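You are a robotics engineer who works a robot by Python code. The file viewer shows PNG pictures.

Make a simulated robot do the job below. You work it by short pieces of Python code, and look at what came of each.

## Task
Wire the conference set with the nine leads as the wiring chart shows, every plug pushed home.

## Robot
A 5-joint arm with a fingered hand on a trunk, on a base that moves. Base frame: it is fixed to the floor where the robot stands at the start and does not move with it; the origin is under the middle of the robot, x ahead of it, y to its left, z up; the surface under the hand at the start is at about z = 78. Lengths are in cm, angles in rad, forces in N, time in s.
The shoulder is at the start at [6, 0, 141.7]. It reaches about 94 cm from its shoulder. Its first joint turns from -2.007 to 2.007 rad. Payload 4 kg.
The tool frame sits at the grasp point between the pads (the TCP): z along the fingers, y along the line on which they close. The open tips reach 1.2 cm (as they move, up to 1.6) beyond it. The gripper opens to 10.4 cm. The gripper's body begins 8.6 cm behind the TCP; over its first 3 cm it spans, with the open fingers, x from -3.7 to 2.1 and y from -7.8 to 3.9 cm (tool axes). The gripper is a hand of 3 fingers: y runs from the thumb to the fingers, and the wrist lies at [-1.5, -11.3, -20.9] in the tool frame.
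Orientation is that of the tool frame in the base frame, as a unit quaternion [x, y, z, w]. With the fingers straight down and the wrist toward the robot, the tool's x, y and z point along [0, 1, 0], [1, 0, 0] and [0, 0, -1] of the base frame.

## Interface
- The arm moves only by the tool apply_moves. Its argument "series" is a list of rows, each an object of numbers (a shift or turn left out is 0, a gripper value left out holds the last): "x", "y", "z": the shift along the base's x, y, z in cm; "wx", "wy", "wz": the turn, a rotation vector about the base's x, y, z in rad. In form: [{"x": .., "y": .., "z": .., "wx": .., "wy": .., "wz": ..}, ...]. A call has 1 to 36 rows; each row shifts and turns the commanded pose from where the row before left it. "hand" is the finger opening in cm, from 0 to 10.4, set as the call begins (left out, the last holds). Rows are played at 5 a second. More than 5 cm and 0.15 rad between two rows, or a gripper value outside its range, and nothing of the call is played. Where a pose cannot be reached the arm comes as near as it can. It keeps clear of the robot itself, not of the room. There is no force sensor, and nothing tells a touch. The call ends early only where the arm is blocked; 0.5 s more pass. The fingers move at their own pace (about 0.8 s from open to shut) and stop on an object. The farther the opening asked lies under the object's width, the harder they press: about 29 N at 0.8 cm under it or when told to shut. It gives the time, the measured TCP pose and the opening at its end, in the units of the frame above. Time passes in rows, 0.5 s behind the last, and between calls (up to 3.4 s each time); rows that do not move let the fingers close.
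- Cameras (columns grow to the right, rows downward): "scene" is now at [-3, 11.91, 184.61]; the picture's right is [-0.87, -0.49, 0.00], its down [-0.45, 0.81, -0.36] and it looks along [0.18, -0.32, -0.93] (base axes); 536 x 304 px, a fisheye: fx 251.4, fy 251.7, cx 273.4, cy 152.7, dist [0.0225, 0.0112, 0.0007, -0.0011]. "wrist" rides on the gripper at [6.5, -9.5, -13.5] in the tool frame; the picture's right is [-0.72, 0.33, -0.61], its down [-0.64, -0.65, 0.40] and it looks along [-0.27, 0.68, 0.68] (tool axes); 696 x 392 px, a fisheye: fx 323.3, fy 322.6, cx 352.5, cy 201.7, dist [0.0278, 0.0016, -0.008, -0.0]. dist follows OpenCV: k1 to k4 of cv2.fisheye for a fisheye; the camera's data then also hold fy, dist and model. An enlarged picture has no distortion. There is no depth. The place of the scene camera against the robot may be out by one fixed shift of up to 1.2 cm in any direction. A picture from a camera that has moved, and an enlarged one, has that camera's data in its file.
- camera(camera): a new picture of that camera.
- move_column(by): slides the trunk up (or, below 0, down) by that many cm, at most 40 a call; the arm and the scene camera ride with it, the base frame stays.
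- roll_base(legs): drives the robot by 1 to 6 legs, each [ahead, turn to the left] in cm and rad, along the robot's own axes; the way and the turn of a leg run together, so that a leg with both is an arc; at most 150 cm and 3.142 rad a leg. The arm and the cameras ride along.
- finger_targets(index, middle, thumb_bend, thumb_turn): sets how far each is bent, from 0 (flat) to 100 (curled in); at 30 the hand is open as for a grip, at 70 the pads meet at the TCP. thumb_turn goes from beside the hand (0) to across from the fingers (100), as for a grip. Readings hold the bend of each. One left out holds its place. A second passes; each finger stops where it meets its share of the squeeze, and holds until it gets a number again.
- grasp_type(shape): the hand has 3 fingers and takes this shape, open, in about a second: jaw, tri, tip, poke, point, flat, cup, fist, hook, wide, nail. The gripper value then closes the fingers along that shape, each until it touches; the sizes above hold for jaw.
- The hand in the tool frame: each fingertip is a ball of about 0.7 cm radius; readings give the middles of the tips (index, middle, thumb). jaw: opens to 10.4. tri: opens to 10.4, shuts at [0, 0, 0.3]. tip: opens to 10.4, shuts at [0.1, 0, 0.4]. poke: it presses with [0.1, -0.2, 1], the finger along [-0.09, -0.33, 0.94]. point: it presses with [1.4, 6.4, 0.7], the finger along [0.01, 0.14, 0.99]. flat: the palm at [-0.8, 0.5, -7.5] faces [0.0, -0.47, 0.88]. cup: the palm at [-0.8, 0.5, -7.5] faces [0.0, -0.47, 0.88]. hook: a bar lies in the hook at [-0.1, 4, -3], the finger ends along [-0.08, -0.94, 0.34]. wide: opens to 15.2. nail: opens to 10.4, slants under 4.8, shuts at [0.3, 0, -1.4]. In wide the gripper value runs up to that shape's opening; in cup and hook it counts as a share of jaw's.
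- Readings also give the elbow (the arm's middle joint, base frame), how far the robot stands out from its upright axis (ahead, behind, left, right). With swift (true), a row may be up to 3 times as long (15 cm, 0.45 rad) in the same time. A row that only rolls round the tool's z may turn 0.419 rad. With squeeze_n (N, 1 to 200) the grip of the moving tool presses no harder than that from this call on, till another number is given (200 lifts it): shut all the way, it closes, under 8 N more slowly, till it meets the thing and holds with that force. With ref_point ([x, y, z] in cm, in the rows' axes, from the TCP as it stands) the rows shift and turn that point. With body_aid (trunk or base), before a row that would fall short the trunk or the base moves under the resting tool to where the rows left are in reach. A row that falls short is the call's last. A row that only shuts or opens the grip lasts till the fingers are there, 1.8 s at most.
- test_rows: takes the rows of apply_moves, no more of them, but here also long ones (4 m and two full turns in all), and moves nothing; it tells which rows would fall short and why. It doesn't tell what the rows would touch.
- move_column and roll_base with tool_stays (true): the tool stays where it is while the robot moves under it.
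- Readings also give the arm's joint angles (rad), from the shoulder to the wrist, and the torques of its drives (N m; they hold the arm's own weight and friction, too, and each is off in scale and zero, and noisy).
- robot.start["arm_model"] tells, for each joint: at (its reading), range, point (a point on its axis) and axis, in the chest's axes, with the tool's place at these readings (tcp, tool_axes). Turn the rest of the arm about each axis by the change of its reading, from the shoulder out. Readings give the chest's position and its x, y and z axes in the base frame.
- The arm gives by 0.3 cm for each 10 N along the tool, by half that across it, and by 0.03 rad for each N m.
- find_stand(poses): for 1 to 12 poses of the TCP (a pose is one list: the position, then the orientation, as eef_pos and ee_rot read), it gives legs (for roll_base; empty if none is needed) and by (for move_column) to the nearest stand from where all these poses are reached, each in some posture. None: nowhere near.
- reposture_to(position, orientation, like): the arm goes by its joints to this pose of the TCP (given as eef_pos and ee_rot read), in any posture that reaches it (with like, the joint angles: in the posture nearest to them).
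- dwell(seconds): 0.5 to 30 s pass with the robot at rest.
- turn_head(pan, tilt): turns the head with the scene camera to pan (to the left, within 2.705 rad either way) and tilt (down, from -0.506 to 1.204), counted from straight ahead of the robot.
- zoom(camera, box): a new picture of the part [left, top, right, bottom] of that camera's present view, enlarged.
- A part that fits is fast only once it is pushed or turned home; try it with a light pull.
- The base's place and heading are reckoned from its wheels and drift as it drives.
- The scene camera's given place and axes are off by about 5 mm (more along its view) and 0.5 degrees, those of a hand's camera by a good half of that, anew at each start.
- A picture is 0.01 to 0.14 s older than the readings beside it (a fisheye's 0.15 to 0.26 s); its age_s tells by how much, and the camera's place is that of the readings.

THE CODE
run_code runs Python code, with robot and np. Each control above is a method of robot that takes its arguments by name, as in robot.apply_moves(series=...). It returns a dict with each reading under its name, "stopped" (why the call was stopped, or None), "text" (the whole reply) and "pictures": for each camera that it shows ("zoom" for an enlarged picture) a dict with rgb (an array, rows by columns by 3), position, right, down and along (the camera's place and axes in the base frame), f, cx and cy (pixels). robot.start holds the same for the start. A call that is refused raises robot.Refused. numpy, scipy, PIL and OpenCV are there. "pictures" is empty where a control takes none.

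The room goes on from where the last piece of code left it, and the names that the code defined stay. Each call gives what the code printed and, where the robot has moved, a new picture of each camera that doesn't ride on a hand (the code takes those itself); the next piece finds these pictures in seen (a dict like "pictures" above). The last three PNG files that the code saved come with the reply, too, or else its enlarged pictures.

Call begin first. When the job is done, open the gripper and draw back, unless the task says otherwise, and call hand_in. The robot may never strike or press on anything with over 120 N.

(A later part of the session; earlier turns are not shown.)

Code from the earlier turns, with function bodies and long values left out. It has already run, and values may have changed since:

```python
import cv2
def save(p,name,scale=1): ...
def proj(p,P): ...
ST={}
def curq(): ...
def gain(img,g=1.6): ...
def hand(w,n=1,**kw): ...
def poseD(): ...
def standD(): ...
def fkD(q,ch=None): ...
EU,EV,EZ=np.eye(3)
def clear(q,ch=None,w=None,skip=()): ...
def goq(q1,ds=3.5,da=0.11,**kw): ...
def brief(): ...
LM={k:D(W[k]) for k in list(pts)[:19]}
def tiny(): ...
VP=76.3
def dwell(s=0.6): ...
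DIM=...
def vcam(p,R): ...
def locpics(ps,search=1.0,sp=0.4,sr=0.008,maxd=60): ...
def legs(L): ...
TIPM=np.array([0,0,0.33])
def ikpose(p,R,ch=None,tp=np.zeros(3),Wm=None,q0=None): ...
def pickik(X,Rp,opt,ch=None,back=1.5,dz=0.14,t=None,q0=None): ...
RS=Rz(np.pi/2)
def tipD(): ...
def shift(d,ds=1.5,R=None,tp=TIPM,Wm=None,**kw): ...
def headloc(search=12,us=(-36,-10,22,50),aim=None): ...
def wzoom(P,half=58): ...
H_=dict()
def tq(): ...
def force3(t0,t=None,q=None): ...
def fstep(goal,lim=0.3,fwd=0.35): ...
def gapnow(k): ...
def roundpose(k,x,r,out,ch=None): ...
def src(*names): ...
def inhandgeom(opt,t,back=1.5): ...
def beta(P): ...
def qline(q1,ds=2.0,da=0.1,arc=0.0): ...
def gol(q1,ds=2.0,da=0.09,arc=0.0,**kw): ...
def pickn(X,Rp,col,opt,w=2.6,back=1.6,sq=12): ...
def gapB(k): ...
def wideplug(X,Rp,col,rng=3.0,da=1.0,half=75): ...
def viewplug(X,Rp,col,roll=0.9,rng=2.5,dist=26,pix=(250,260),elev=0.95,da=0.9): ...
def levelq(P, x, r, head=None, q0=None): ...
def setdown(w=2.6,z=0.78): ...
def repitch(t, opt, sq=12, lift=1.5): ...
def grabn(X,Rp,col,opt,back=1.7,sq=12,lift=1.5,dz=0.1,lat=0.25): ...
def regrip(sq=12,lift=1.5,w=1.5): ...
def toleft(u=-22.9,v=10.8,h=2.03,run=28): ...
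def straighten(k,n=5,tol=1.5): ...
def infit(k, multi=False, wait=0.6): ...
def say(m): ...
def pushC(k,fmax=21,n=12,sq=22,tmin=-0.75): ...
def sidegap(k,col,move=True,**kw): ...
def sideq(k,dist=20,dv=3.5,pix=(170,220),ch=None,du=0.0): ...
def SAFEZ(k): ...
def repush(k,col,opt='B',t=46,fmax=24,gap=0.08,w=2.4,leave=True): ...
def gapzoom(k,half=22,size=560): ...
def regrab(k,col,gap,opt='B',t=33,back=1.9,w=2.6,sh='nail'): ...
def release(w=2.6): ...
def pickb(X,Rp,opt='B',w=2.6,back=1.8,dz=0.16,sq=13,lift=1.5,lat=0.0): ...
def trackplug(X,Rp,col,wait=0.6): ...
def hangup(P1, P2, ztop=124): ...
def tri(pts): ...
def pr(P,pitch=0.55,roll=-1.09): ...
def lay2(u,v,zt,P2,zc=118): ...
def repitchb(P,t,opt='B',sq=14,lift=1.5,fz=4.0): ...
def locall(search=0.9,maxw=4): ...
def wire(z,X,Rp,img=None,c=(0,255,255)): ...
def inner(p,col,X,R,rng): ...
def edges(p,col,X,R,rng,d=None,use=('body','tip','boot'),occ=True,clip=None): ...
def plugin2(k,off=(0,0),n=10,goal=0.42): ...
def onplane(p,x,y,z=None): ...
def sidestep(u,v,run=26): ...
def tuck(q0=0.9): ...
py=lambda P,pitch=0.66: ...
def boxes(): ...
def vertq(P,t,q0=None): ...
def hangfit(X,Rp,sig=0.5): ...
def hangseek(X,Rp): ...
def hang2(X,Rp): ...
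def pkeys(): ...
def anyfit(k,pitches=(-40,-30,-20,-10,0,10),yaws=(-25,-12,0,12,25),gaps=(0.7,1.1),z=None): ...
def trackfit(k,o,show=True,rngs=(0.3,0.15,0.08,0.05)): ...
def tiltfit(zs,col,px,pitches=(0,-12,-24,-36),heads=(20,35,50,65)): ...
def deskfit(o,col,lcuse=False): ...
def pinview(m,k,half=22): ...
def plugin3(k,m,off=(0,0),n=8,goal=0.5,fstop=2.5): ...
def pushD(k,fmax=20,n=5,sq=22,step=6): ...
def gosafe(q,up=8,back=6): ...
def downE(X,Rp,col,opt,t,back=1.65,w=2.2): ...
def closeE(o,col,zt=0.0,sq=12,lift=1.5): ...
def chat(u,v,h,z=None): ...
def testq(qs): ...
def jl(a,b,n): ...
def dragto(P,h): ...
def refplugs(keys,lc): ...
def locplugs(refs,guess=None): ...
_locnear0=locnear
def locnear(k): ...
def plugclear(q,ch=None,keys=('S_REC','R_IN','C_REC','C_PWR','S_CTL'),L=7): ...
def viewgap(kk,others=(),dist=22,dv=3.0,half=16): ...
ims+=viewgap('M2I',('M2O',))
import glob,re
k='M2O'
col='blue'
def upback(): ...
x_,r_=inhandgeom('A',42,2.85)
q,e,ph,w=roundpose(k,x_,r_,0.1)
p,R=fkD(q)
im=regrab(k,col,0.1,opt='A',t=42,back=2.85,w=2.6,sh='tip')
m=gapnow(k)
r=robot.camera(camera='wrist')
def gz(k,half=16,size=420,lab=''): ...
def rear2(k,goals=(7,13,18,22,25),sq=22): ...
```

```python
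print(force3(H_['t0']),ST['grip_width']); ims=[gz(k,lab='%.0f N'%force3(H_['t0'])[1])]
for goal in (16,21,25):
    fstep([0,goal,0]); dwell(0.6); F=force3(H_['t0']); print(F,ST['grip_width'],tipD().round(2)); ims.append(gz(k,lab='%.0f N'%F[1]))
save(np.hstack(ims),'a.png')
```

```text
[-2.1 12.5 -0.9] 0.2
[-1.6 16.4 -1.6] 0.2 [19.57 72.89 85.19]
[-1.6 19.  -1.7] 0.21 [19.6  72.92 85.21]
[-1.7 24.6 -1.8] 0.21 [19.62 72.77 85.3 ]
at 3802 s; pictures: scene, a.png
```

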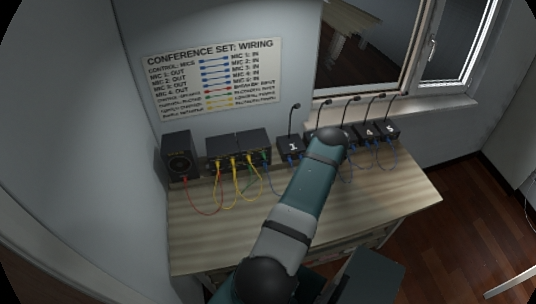

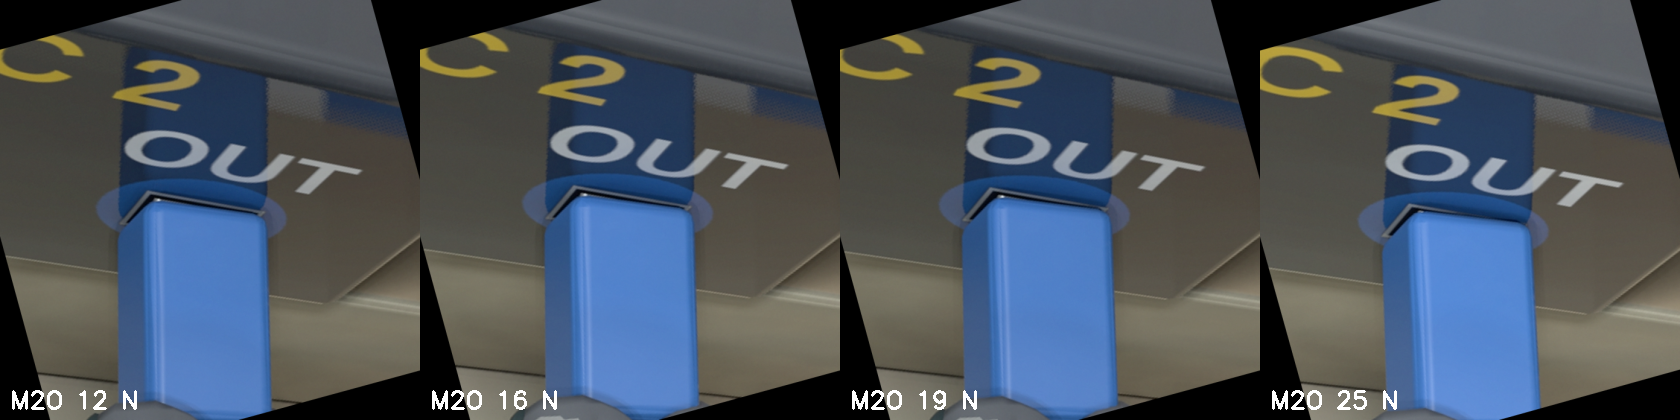

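```python
hand(0,squeeze_n=200); ims=[]
for goal in (25,29,33):
    F=force3(H_['t0']); shift([-0.05,np.clip((goal-F[1])/22,0,0.3),0],margin=-0.3,ds=0.3); dwell(0.6); F=force3(H_['t0']); print(F,ST['grip_width'],tipD().round(2)); ims.append(gz(k,lab='%.0f N'%F[1]))
z=wzoom(LM[k]-EV*1.8,62); ims.append(cv2.resize(gain(z['rgb']),(420,420),interpolation=cv2.INTER_AREA))
save(np.hstack(ims),'a.png')
```

```text
[-2.8 22.9 -1.8] 0.21 [19.58 72.76 85.31]
[-2.6 28.  -0.1] 0.21 [19.53 72.91 85.42]
[-2.9 34.4 -1.2] 0.22 [19.54 72.93 85.41]
at 3805 s; pictures: scene, a.png
```

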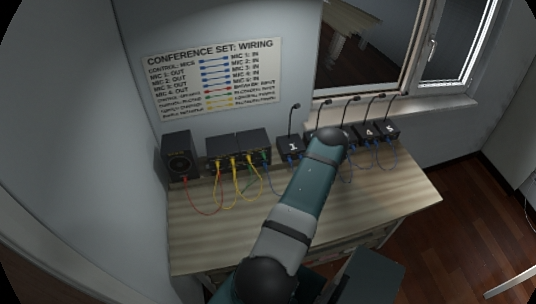

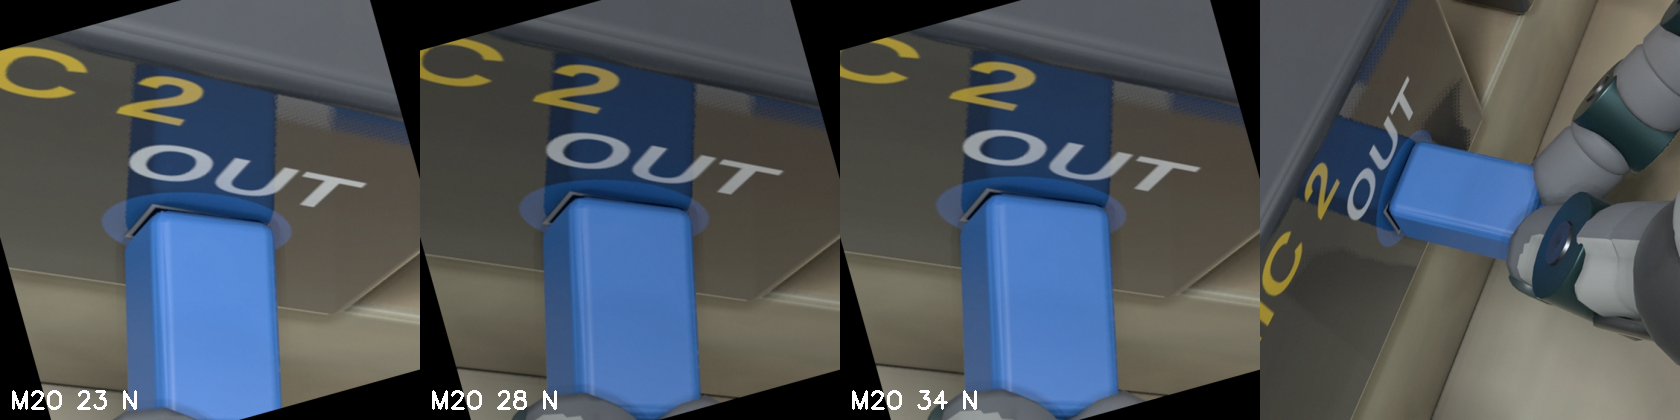

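```python
ims=[]
for d in ([-0.1,-0.3,-0.08],[-0.12,0,-0.06],[-0.1,0,-0.05]):
    shift(d,margin=-0.3,ds=0.4); dwell(0.6); F=force3(H_['t0']); print(F,ST['grip_width'],tipD().round(2)); ims.append(gz(k,lab='%.0f N'%F[1]))
z=wzoom(LM[k]-EV*1.8,62); ims.append(cv2.resize(gain(z['rgb']),(420,420),interpolation=cv2.INTER_AREA))
save(np.hstack(ims),'a.png')
```

```text
[-3.2 27.8 -2. ] 0.22 [19.49 72.91 85.42]
[-4.1 27.7 -1.9] 0.22 [19.29 72.96 85.35]
[-5.5 27.4 -2.6] 0.22 [19.26 72.96 85.32]
at 3808 s; pictures: scene, a.png
```

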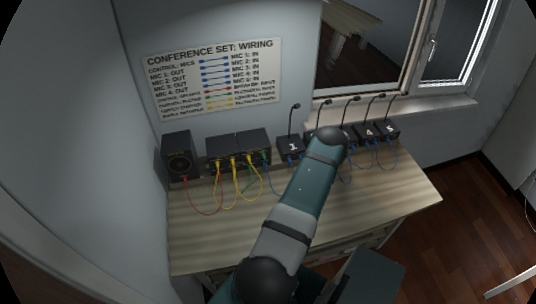

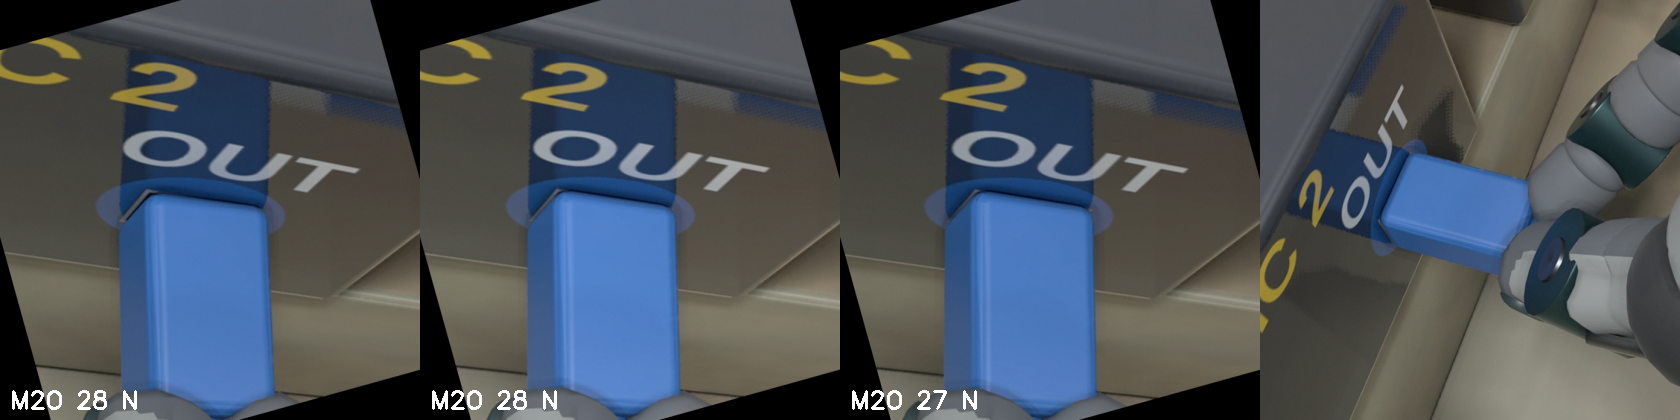

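```python
def letgo(k,w=2.6):
    for i in range(4):
        F=force3(H_['t0'])
        if F[1]<8: break
        shift([0,-min(0.45,(F[1]-5)/22),0],margin=-0.3,ds=0.5); dwell(0.5)
    print('left',force3(H_['t0'])); hand(0,squeeze_n=4); hand(w); dwell(0.6); return gz(k,lab='free')
im=letgo(k); save(np.hstack([im,gz('M2I'),gz('M3I',half=10)]),'a.png'); print(tipD().round(2))
```

```text
left [-2.6  5.3 -3.6]
[19.07 72.94 85.1 ]
at 3813 s; pictures: scene, a.png
```

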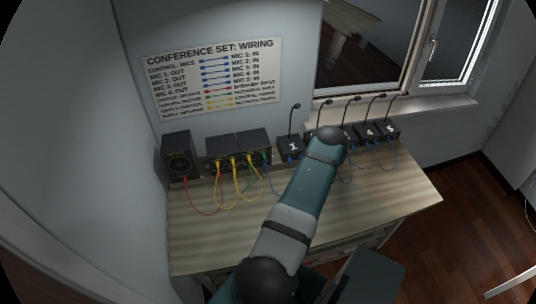

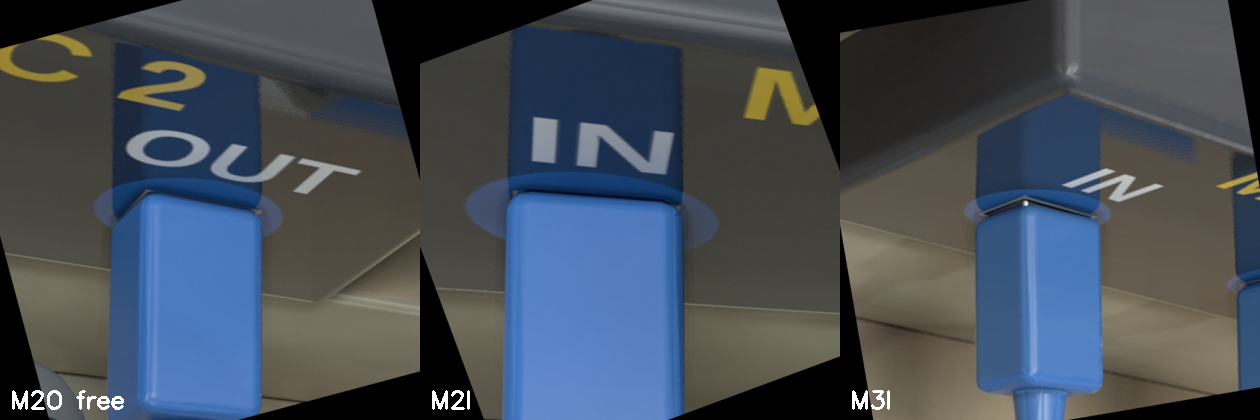

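```python
def liftoff():
    R=poseD()[1]; shift(-2.5*R[:,2]+[0,0,1.0],margin=0.0,Wm=np.eye(3)*3,ds=0.8); shift([0,-1,3],margin=0.0,Wm=np.eye(3)*2); H_.clear()
def locnear(k):
    if 'refs' in H_: return locplugs(H_['refs'])
    lc=_locnear0(k)
    if lc is None or lc['n']<2:
        f=vcam(*poseD()); zs=[wzoom(proj(f,LM[k]+[0,0,1.5]),125)]
        for s in (0.5,1.6):
            lc=locpics(zs,s)
            if lc is not None and lc['n']>=2: break
    return lc
liftoff(); k='M3I'
x_,r_=inhandgeom('A',44,2.85); q,e,ph,w=roundpose(k,x_,r_,0.1); print(q.round(2),round(e,2),ph,clear(q))
im=regrab(k,col,0.08,opt='A',t=44,back=2.85,w=2.4,sh='tip'); m=gapnow(k); print(m['gap'],m['tg'],m['T'].round(2),m['lc']['keys']); save(np.hstack([im,m['im']]),'a.png')
r=robot.camera(camera='wrist'); save(r['pictures']['wrist']['rgb'],'b.png')
```

```text
[ 1.51  1.49  0.87 -0.13  1.08] 0.0 4.0 (2.19, 'tip', 'mics')
centred [ 0.02  0.04 -0.09]
0.06685835029048803 0.15 [[-2.85 -1.7  -0.15]
 [-2.94  1.29  0.1 ]] ['M3I_l', 'M3O_l', 'M4I_l', 'mic3']
at 3825 s; pictures: scene, a.png, b.png
```

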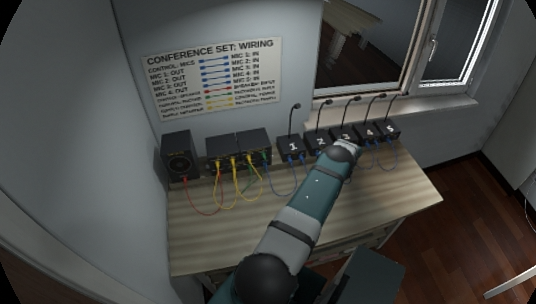

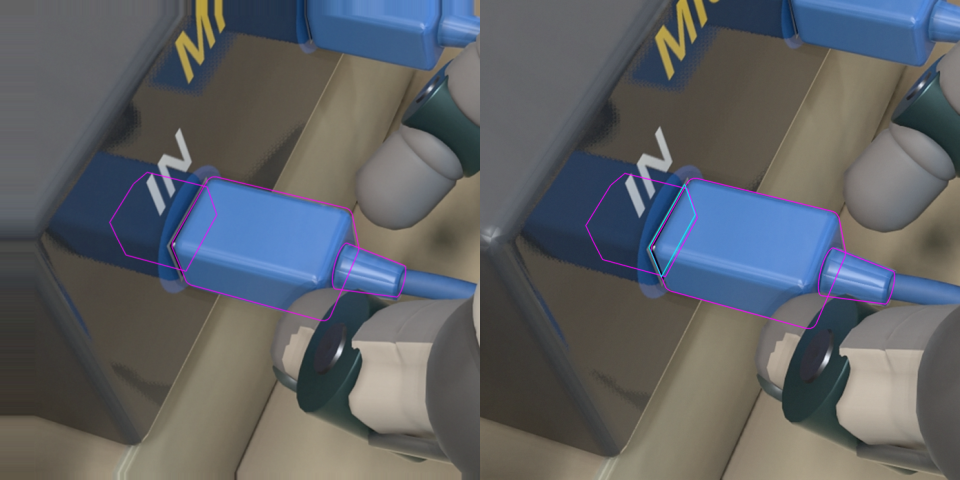

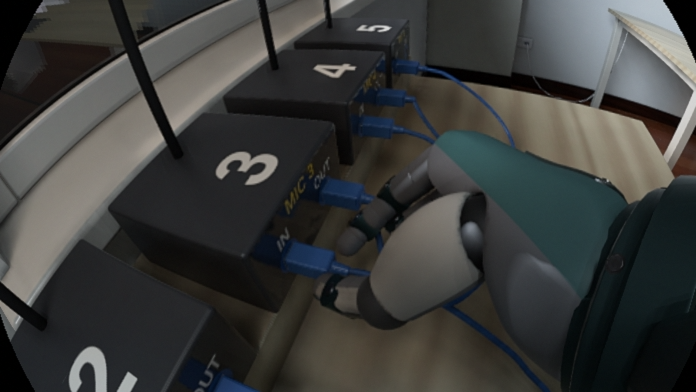

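```python
def rear3(k,goals=(8,14,20,25),steer=(-0.017,-0.006)):
    ims=[gz(k,size=340,lab='before')]; dwell(0.5); H_['t0']=tq(); hand(0,squeeze_n=6); hand(0,squeeze_n=200); dwell(0.5); done=0
    for goal in goals:
        F=force3(H_['t0']); dF=goal-done; done=goal
        shift([steer[0]*dF,np.clip((goal-F[1])/22,0,0.35),steer[1]*dF],margin=-0.3,ds=0.5); dwell(0.6); F=force3(H_['t0']); print(F,ST['grip_width'],tipD().round(2)); ims.append(gz(k,size=340,lab='%.0f N'%F[1]))
        if ST['grip_width']>0.9 or ST['grip_width']<0.03: print('grip changed'); break
    return np.hstack(ims)
shift([-0.18,0,0],margin=-0.2)
im=rear3(k); save(im,'a.png')
```

```text
[-2.5  6.4  1. ] 0.69 [27.6  72.81 84.94]
[-4.2 11.4  1.3] 0.7 [27.58 72.82 84.91]
[-5.6 17.2  1.1] 0.7 [27.59 72.93 84.91]
[-4.4 28.1 -1. ] 0.7 [27.55 72.93 84.9 ]
at 3833 s; pictures: scene, a.png
```

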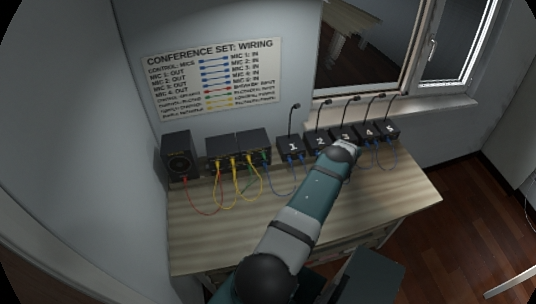

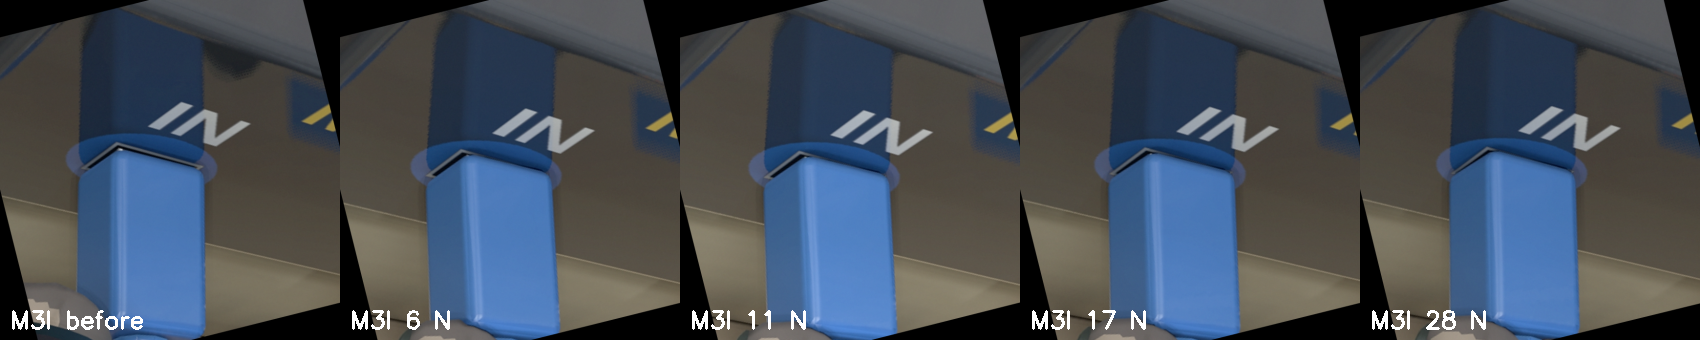

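```python
ims=[]
for d in ([-0.12,-0.05,-0.03],[-0.1,0,-0.03]):
    shift(d,margin=-0.3,ds=0.4); dwell(0.6); F=force3(H_['t0']); print(F,ST['grip_width'],tipD().round(2)); ims.append(gz(k,lab='%.0f N'%F[1]))
z=wzoom(LM[k]-EV*2.8,70); ims.append(cv2.resize(gain(z['rgb']),(420,420),interpolation=cv2.INTER_AREA))
save(np.hstack(ims),'a.png')
```

```text
[-6.2 24.4  0.9] 0.7 [27.51 72.93 84.91]
[-6.8 25.4  0.3] 0.7 [27.51 72.93 84.89]
at 3835 s; pictures: scene, a.png
```

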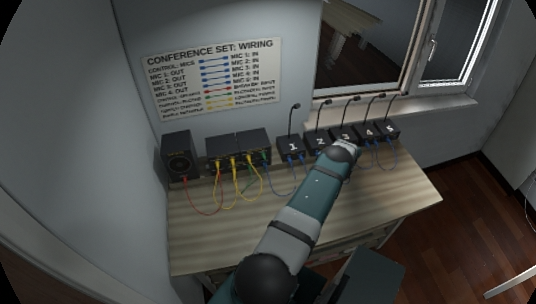

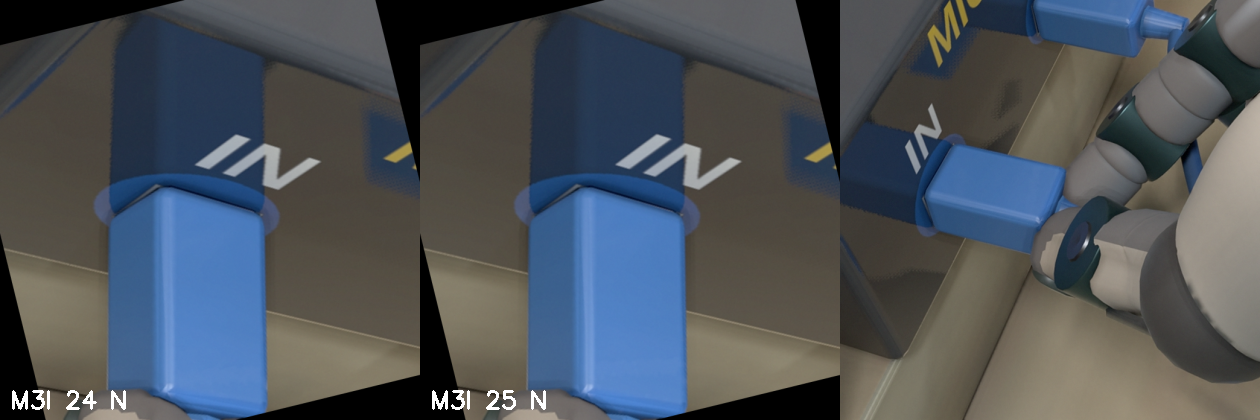

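```python
def letgo(k,w=2.6,steer=(-0.017,-0.006)):
    for i in range(4):
        F=force3(H_['t0'])
        if F[1]<8: break
        d=min(0.45,(F[1]-5)/22); shift([-steer[0]*22*d*0.8,-d,-steer[1]*22*d*0.8],margin=-0.3,ds=0.6); dwell(0.5)
    print('left',force3(H_['t0'])); hand(0,squeeze_n=4); hand(w); dwell(0.6); return gz(k,lab='free')
im=letgo(k,2.4); ims=[im,gz('M3O',half=12),gz('M4I',half=8),gz('M4O',half=7)]; liftoff(); save(np.hstack(ims),'a.png'); brief()
```

```text
left [-2.8  4.   0.3]
t 3843.1 tcp [27.27 70.1  91.07] q [ 1.532  1.262  1.192 -0.232  1.058] w 2.53 stand [-22.281   9.594   2.292] z 124.49
at 3843 s; pictures: scene, a.png
```

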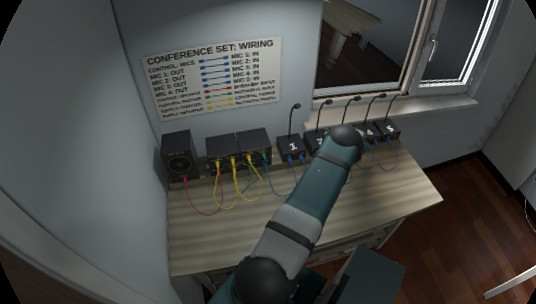

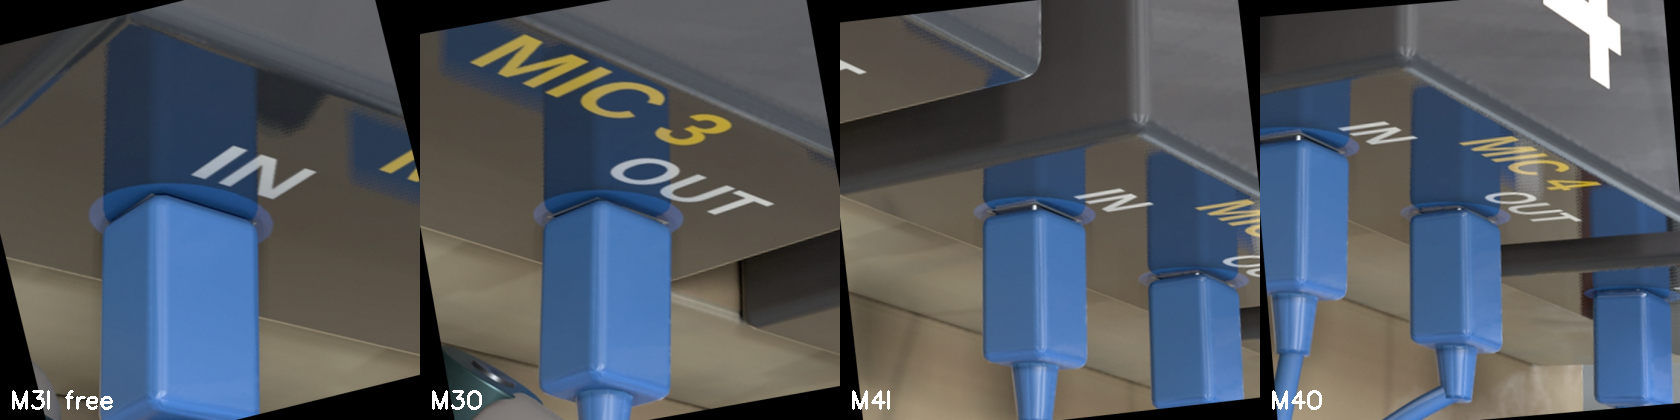

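```python
upback(); tuck(1.0); s=standD(); q=curq()
def routeclear(L,q=None):
    s=standD().copy(); q=curq() if q is None else q; best=(99,)
    for a,b in L:
        n=max(int(abs(a)/3),int(abs(b)/0.08),1)
        for i in range(n):
            s[2]+=b/n/2; s[:2]+=a/n*np.array([np.cos(s[2]),np.sin(s[2])]); s[2]+=b/n/2; best=min(best,clear(q,chat(*s)))
    return best,s
b=(s[1]+14)/np.sin(s[2]); P=s[:2]-b*np.array([np.cos(s[2]),np.sin(s[2])]); d=np.array([6,9.5])-P; h=np.arctan2(d[1],d[0])
L=[[-b,0],[0,h-s[2]],[np.linalg.norm(d)-6,0]]; c,e=routeclear(L); print(L,c,e)
if c[0]>12:
    legs(L); headloc(search=5,aim=[15,VP,86]); s=standD(); legs([[(9.5-s[1])/np.sin(s[2]),0]]); headloc(search=2,aim=[15,VP,86])
brief(); tiny()
for kk in ('M3O','M4I','M4O','M5I'):
    x_,r_=inhandgeom('A',43,2.85); q,e,ph,w=roundpose(kk,x_,r_,0.1); print(kk,q.round(2),round(e,2),round(ph),clear(q))
```

```text
[[np.float64(-31.386135738042768), 0], [0, np.float64(-1.0325459125051557)], [np.float64(18.69068297240557), 0]] (20.64, 'tip', 'stack') [4.159 3.789 1.259]
headloc (13.5, 1.6, 2.0, -0.3, -0.03) 42 42 0.06 moved [0.229 0.644 0.029] stand [3.723 4.426 1.319]
headloc (14.5, 0, 0.0, -0.2, 0.0) 42 42 0.06 moved [ 0.012  0.069 -0.   ] stand [4.873 9.299 1.318]
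t 3861.9 tcp [ 47.34  30.1  101.46] q [ 1.004  0.387  2.456 -0.442  0.002] w 2.53 stand [4.873 9.299 1.318] z 124.49
M3O [ 0.24  1.14  1.64 -0.31  1.48] 0.0 25 (2.19, 'tip', 'mics')
M4I [ 0.35  1.2   1.49 -0.27  1.34] 0.0 19 (2.19, 'tip', 'mics')
M4O [ 0.42  1.26  1.36 -0.25  1.25] 0.0 15 (2.19, 'tip', 'mics')
M5I [ 0.5   1.38  1.11 -0.19  1.12] 0.0 8 (2.19, 'tip', 'mics')
at 3862 s; pictures: scene, t.png
```

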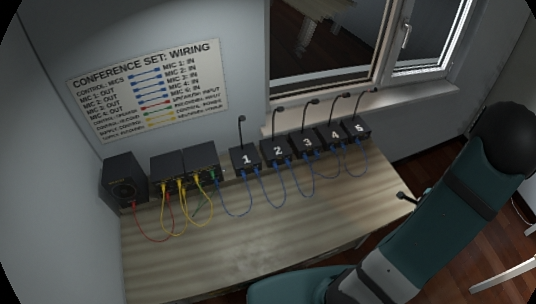

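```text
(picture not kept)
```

```python
def behind(k,t=43,gap=0.08,w=2.5):
    x_,r_=inhandgeom('A',t,2.85); q=roundpose(k,x_,r_,gap)[0]; p,R=fkD(q); qa=ikpose(p-R[:,2]*6+[0,-4,8],R,None,TIPM,np.diag([6,0.3,6]),q)[0]
    if np.abs(qa-curq()).max()>0.7: goq(qa)
    im=regrab(k,'blue',gap,opt='A',t=t,back=2.85,w=w,sh='tip')
    for i in range(2):
        m=gapnow(k); e=m['T'].mean(0)-[-2.85,0,0]
        if np.abs(e).max()<0.1: break
        shift(-RS@e,ds=0.4,margin=-0.2)
    print(k,round(m['gap'],2),m['tg'],m['T'].round(2).tolist(),m['lc']['keys']); return m
k='M4I'; a=curq(); a[0]=0.35; goq(a); m=behind(k); save(m['im'],'a.png')
r=robot.camera(camera='wrist'); save(r['pictures']['wrist']['rgb'],'b.png')
```

```text
centred [ 0.03 -0.02 -0.04]
M4I 0.1 0.15 [[-2.78, -1.98, -0.73], [-2.88, 1.82, 0.65]] ['M4I_l', 'M4O_l', 'mic4']
at 3876 s; pictures: scene, a.png, b.png
```

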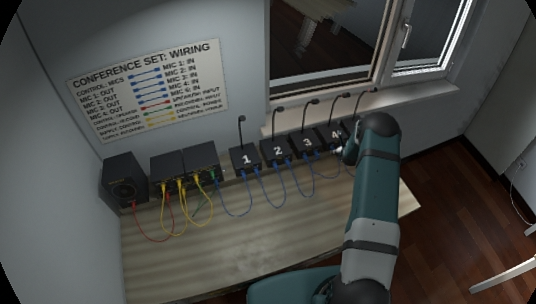

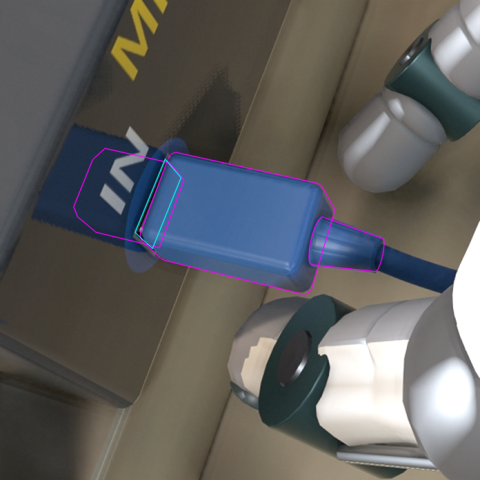

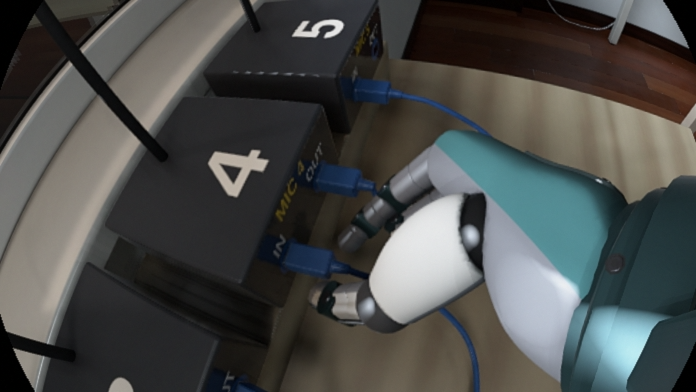

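```python
im=rear3(k,steer=(-0.017,-0.006)); save(im,'a.png')
```

```text
[-2.5  7.   0.8] 0.74 [42.02 73.43 84.96]
[-4.3  9.5  1.4] 0.75 [41.84 73.67 85.07]
[-5.4 15.   0.3] 0.76 [41.94 73.68 85.07]
[-5.8 17.2 -5.5] 0.68 [41.79 74.06 85.14]
at 3883 s; pictures: scene, a.png
```

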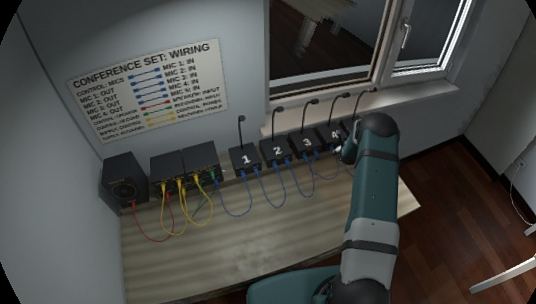

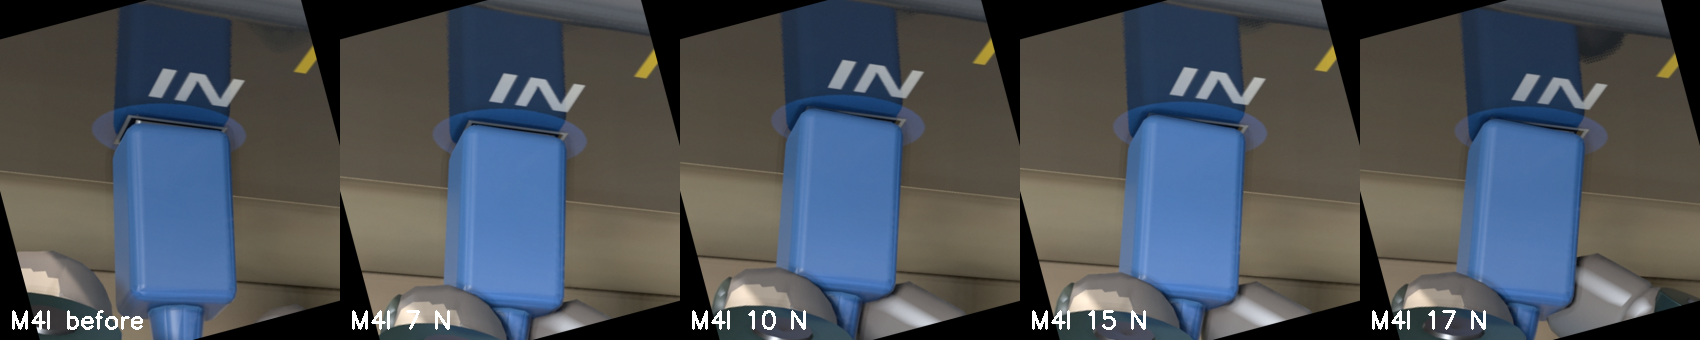

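```python
hand(0,squeeze_n=6); shift([0.25,-0.4,0.08],margin=-0.3,ds=0.6); dwell(0.5); print(force3(H_['t0'])); hand(2.5); shift([0.1,-0.5,0],margin=-0.3)
for i in range(3):
    m=gapnow(k); e=m['T'].mean(0)-[-3.0,0,0.03]; print(m['T'].round(2).tolist(),round(m['gap'],2),m['tg'])
    if np.abs(e).max()<0.08: break
    shift(-RS@e,ds=0.4,margin=-0.2)
save(np.hstack([m['im'],gz(k,size=480)]),'a.png')
```

```text
[-3.8  8.9 -4.4]
[[-2.71, -2.06, -0.82], [-2.73, 1.79, 0.58]] 0.06 0.13
[[-2.96, -1.83, -0.64], [-2.97, 2.01, 0.76]] 0.05 0.13
[[-2.99, -1.94, -0.74], [-3.0, 1.9, 0.67]] 0.05 0.13
at 3890 s; pictures: scene, a.png
```

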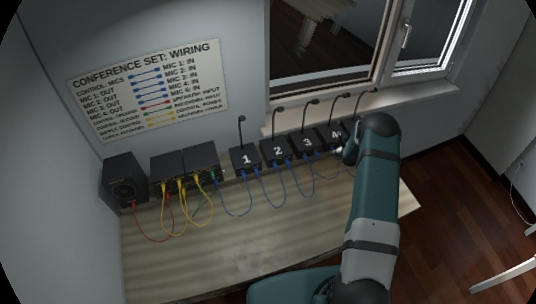

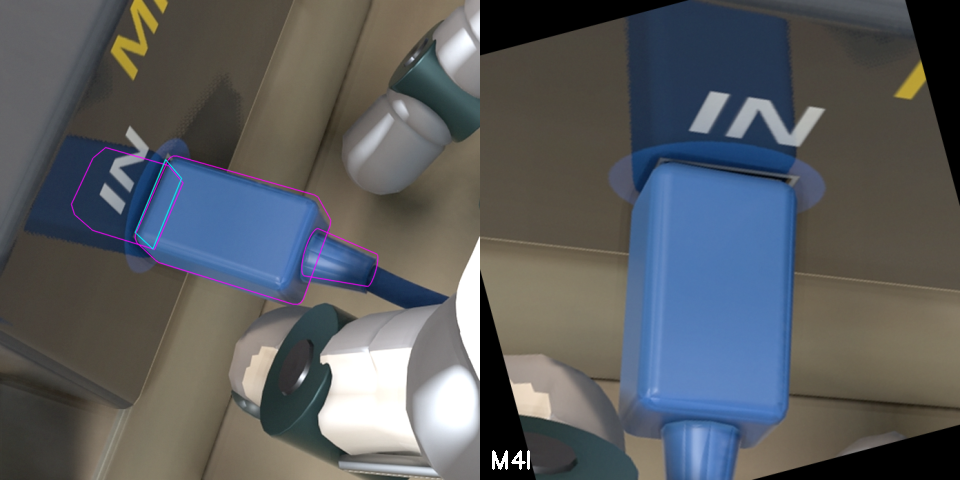

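```python
im=rear3(k,goals=(7,13,18),steer=(0.004,0.0)); save(im,'a.png')
```

```text
[-2.7  6.4  0.5] 0.47 [42.01 73.39 85.06]
[-1.7 10.8  0.4] 0.48 [42.05 73.49 85.08]
[-2.4 17.2 -0.6] 0.45 [42.08 73.56 85.06]
at 3897 s; pictures: scene, a.png
```

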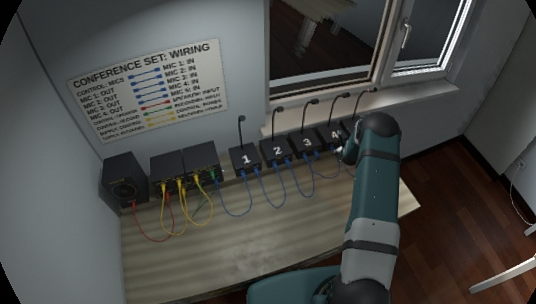

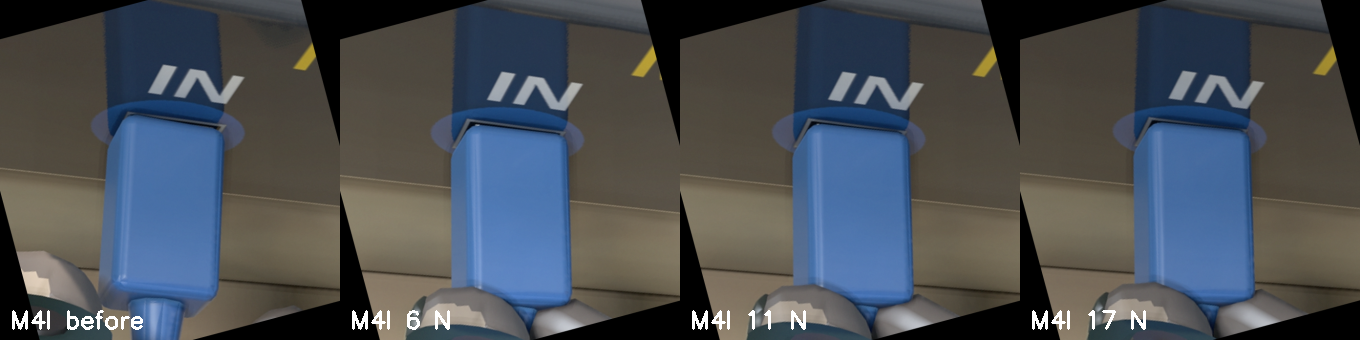

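```python
ims=[]
for d in ([-0.05,0.15,0.08],[-0.03,0.05,0.08],[-0.02,0.0,0.06]):
    shift(d,margin=-0.3,ds=0.4); dwell(0.6); F=force3(H_['t0']); print(F,ST['grip_width'],tipD().round(2)); ims.append(gz(k,lab='%.0f N'%F[1]))
z=wzoom(LM[k]-EV*2.8,70); ims.append(cv2.resize(gain(z['rgb']),(420,420),interpolation=cv2.INTER_AREA))
save(np.hstack(ims),'a.png')
```

```text
[-3.4 20.3 -0.5] 0.46 [42.07 73.59 85.18]
[-3.9 22.1 -0.3] 0.52 [42.07 73.61 85.22]
[-3.6 20.5  0.9] 0.51 [41.83 73.57 85.31]
at 3900 s; pictures: scene, a.png
```

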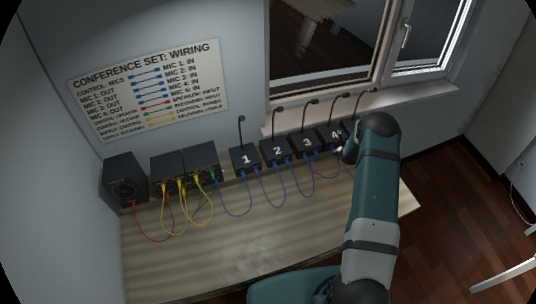

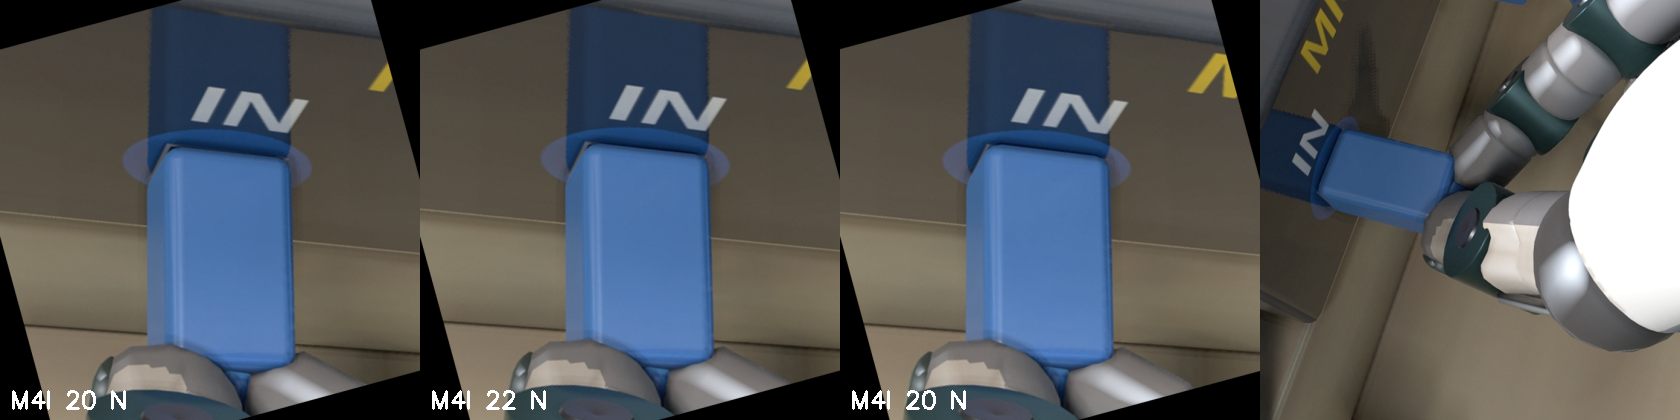

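```python
im=letgo(k,2.4,steer=(-0.004,0.006)); liftoff(); k='M4O'; m=behind(k,gap=0.15); save(np.hstack([cv2.resize(im,(480,480)),m['im']]),'a.png')
r=robot.camera(camera='wrist'); save(r['pictures']['wrist']['rgb'],'b.png')
```

```text
left [-2.1  6.5 -1.6]
centred [ 0.04  0.09 -0.01]
M4O 0.06 0.11 [[-2.81, -1.99, -0.62], [-2.89, 1.8, 0.5]] ['M4I_l', 'M4O_l', 'M5I_l', 'mic4']
at 3916 s; pictures: scene, a.png, b.png
```

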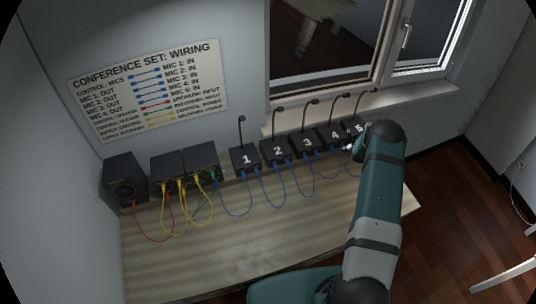

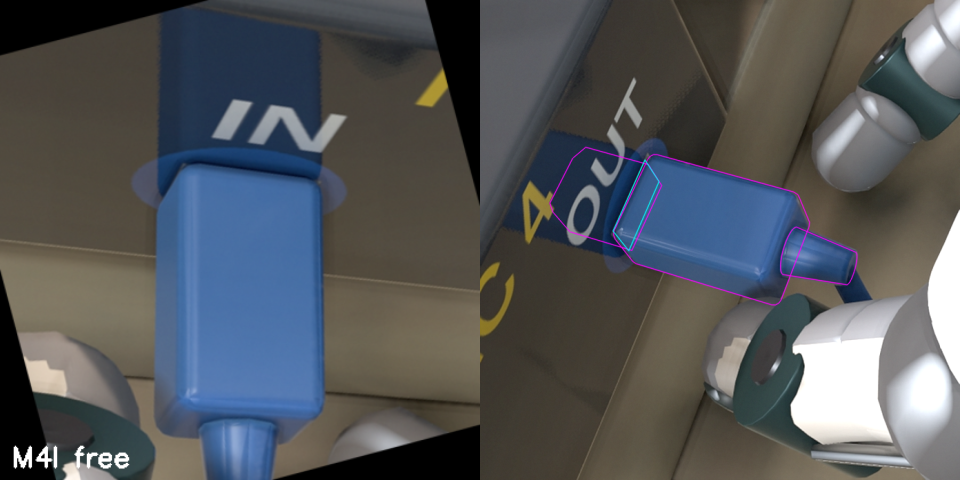

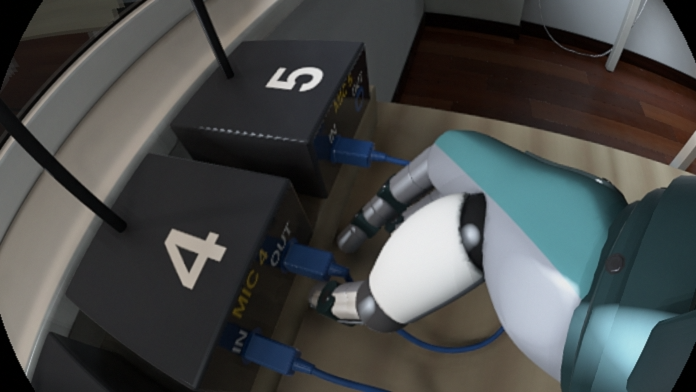

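```python
shift([-0.05,-0.12,0.06],margin=-0.2)
im=rear3(k,goals=(7,13,18,22),steer=(-0.003,0.006)); save(im,'a.png')
```

```text
[-2.3  5.2 -1.1] 0.12 [47.68 73.29 85.32]
[-4.1 13.3 -1.4] 0.0 [47.58 73.42 85.4 ]
grip changed
at 3922 s; pictures: scene, a.png
```

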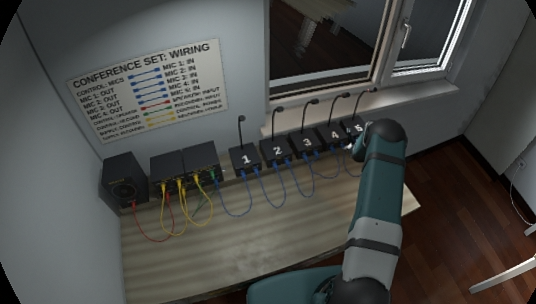

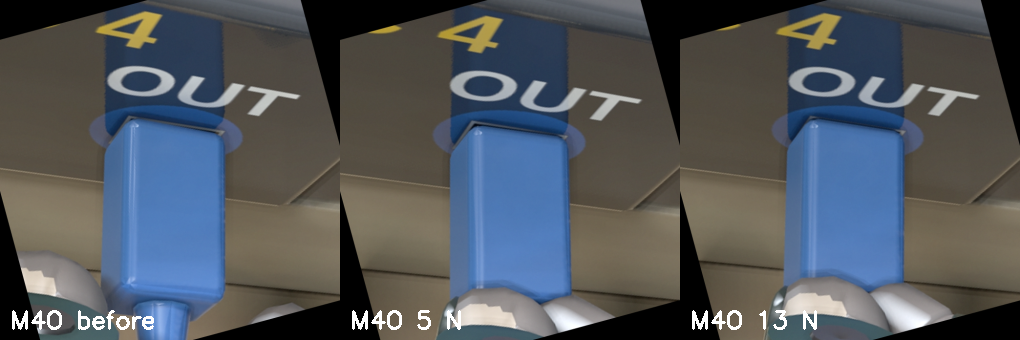

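```python
shift([0.02,0.2,-0.02],margin=-0.3,ds=0.4); dwell(0.6); F=force3(H_['t0']); print(F,ST['grip_width'],tipD().round(2)); im1=gz(k,lab='%.0f N'%F[1])
im2=letgo(k,2.4,steer=(0,0)); save(np.hstack([im1,im2,gz('M5I',half=10),gz('M4I',half=20)]),'a.png')
```

```text
[-4.2 18.2 -2.3] 0.0 [47.59 73.45 85.43]
left [-2.   4.8 -1.9]
at 3928 s; pictures: scene, a.png
```

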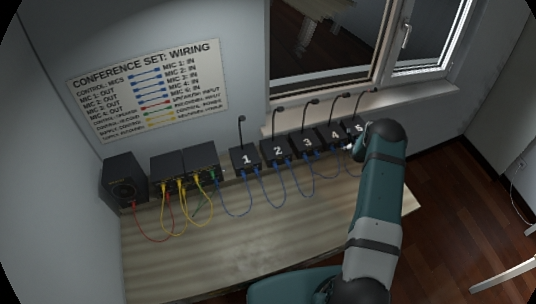

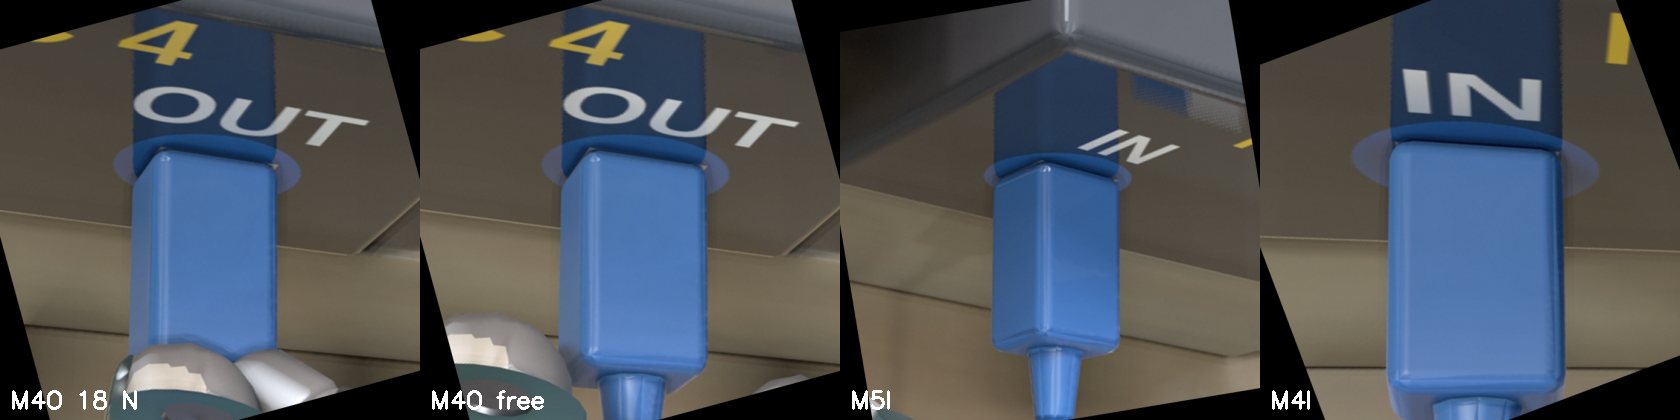

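```python
liftoff(); k='M3O'; m=behind(k,gap=0.15); save(np.hstack([m['im'],gz(k,size=480),gz('M3I',size=480,half=20)]),'a.png')
r=robot.camera(camera='wrist'); save(r['pictures']['wrist']['rgb'],'b.png')
```

```text
centred [-0.02 -0.01 -0.06]
M3O 0.05 0.11 [[-2.84, -1.72, -0.81], [-2.86, 1.8, 0.91]] ['M3I_l', 'M3O_l', 'mic3']
at 3941 s; pictures: scene, a.png, b.png
```

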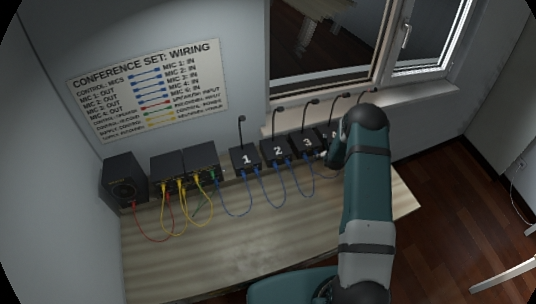

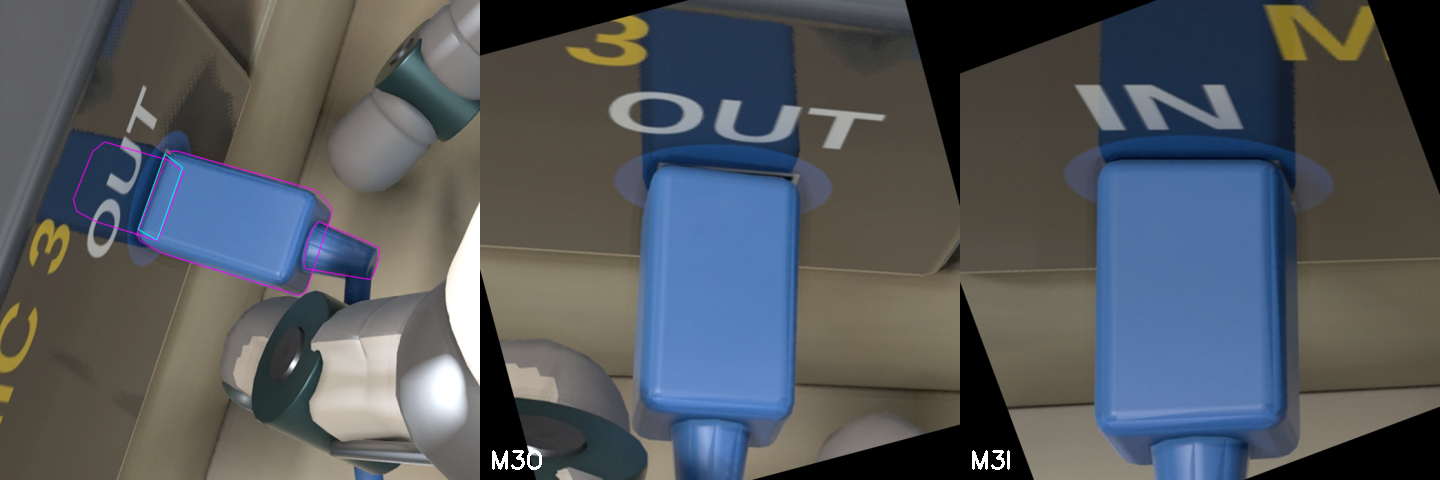

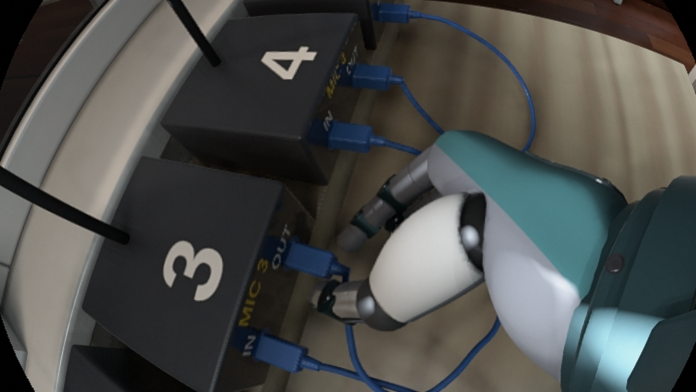

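```python
shift([0.0,-0.1,0.0],margin=-0.2)
im=rear3(k,goals=(7,13,18),steer=(0.0,0.004)); save(im,'a.png')
```

```text
[-1.9  4.8  1.1] 0.0 [33.54 73.32 85.12]
grip changed
at 3946 s; pictures: scene, a.png
```

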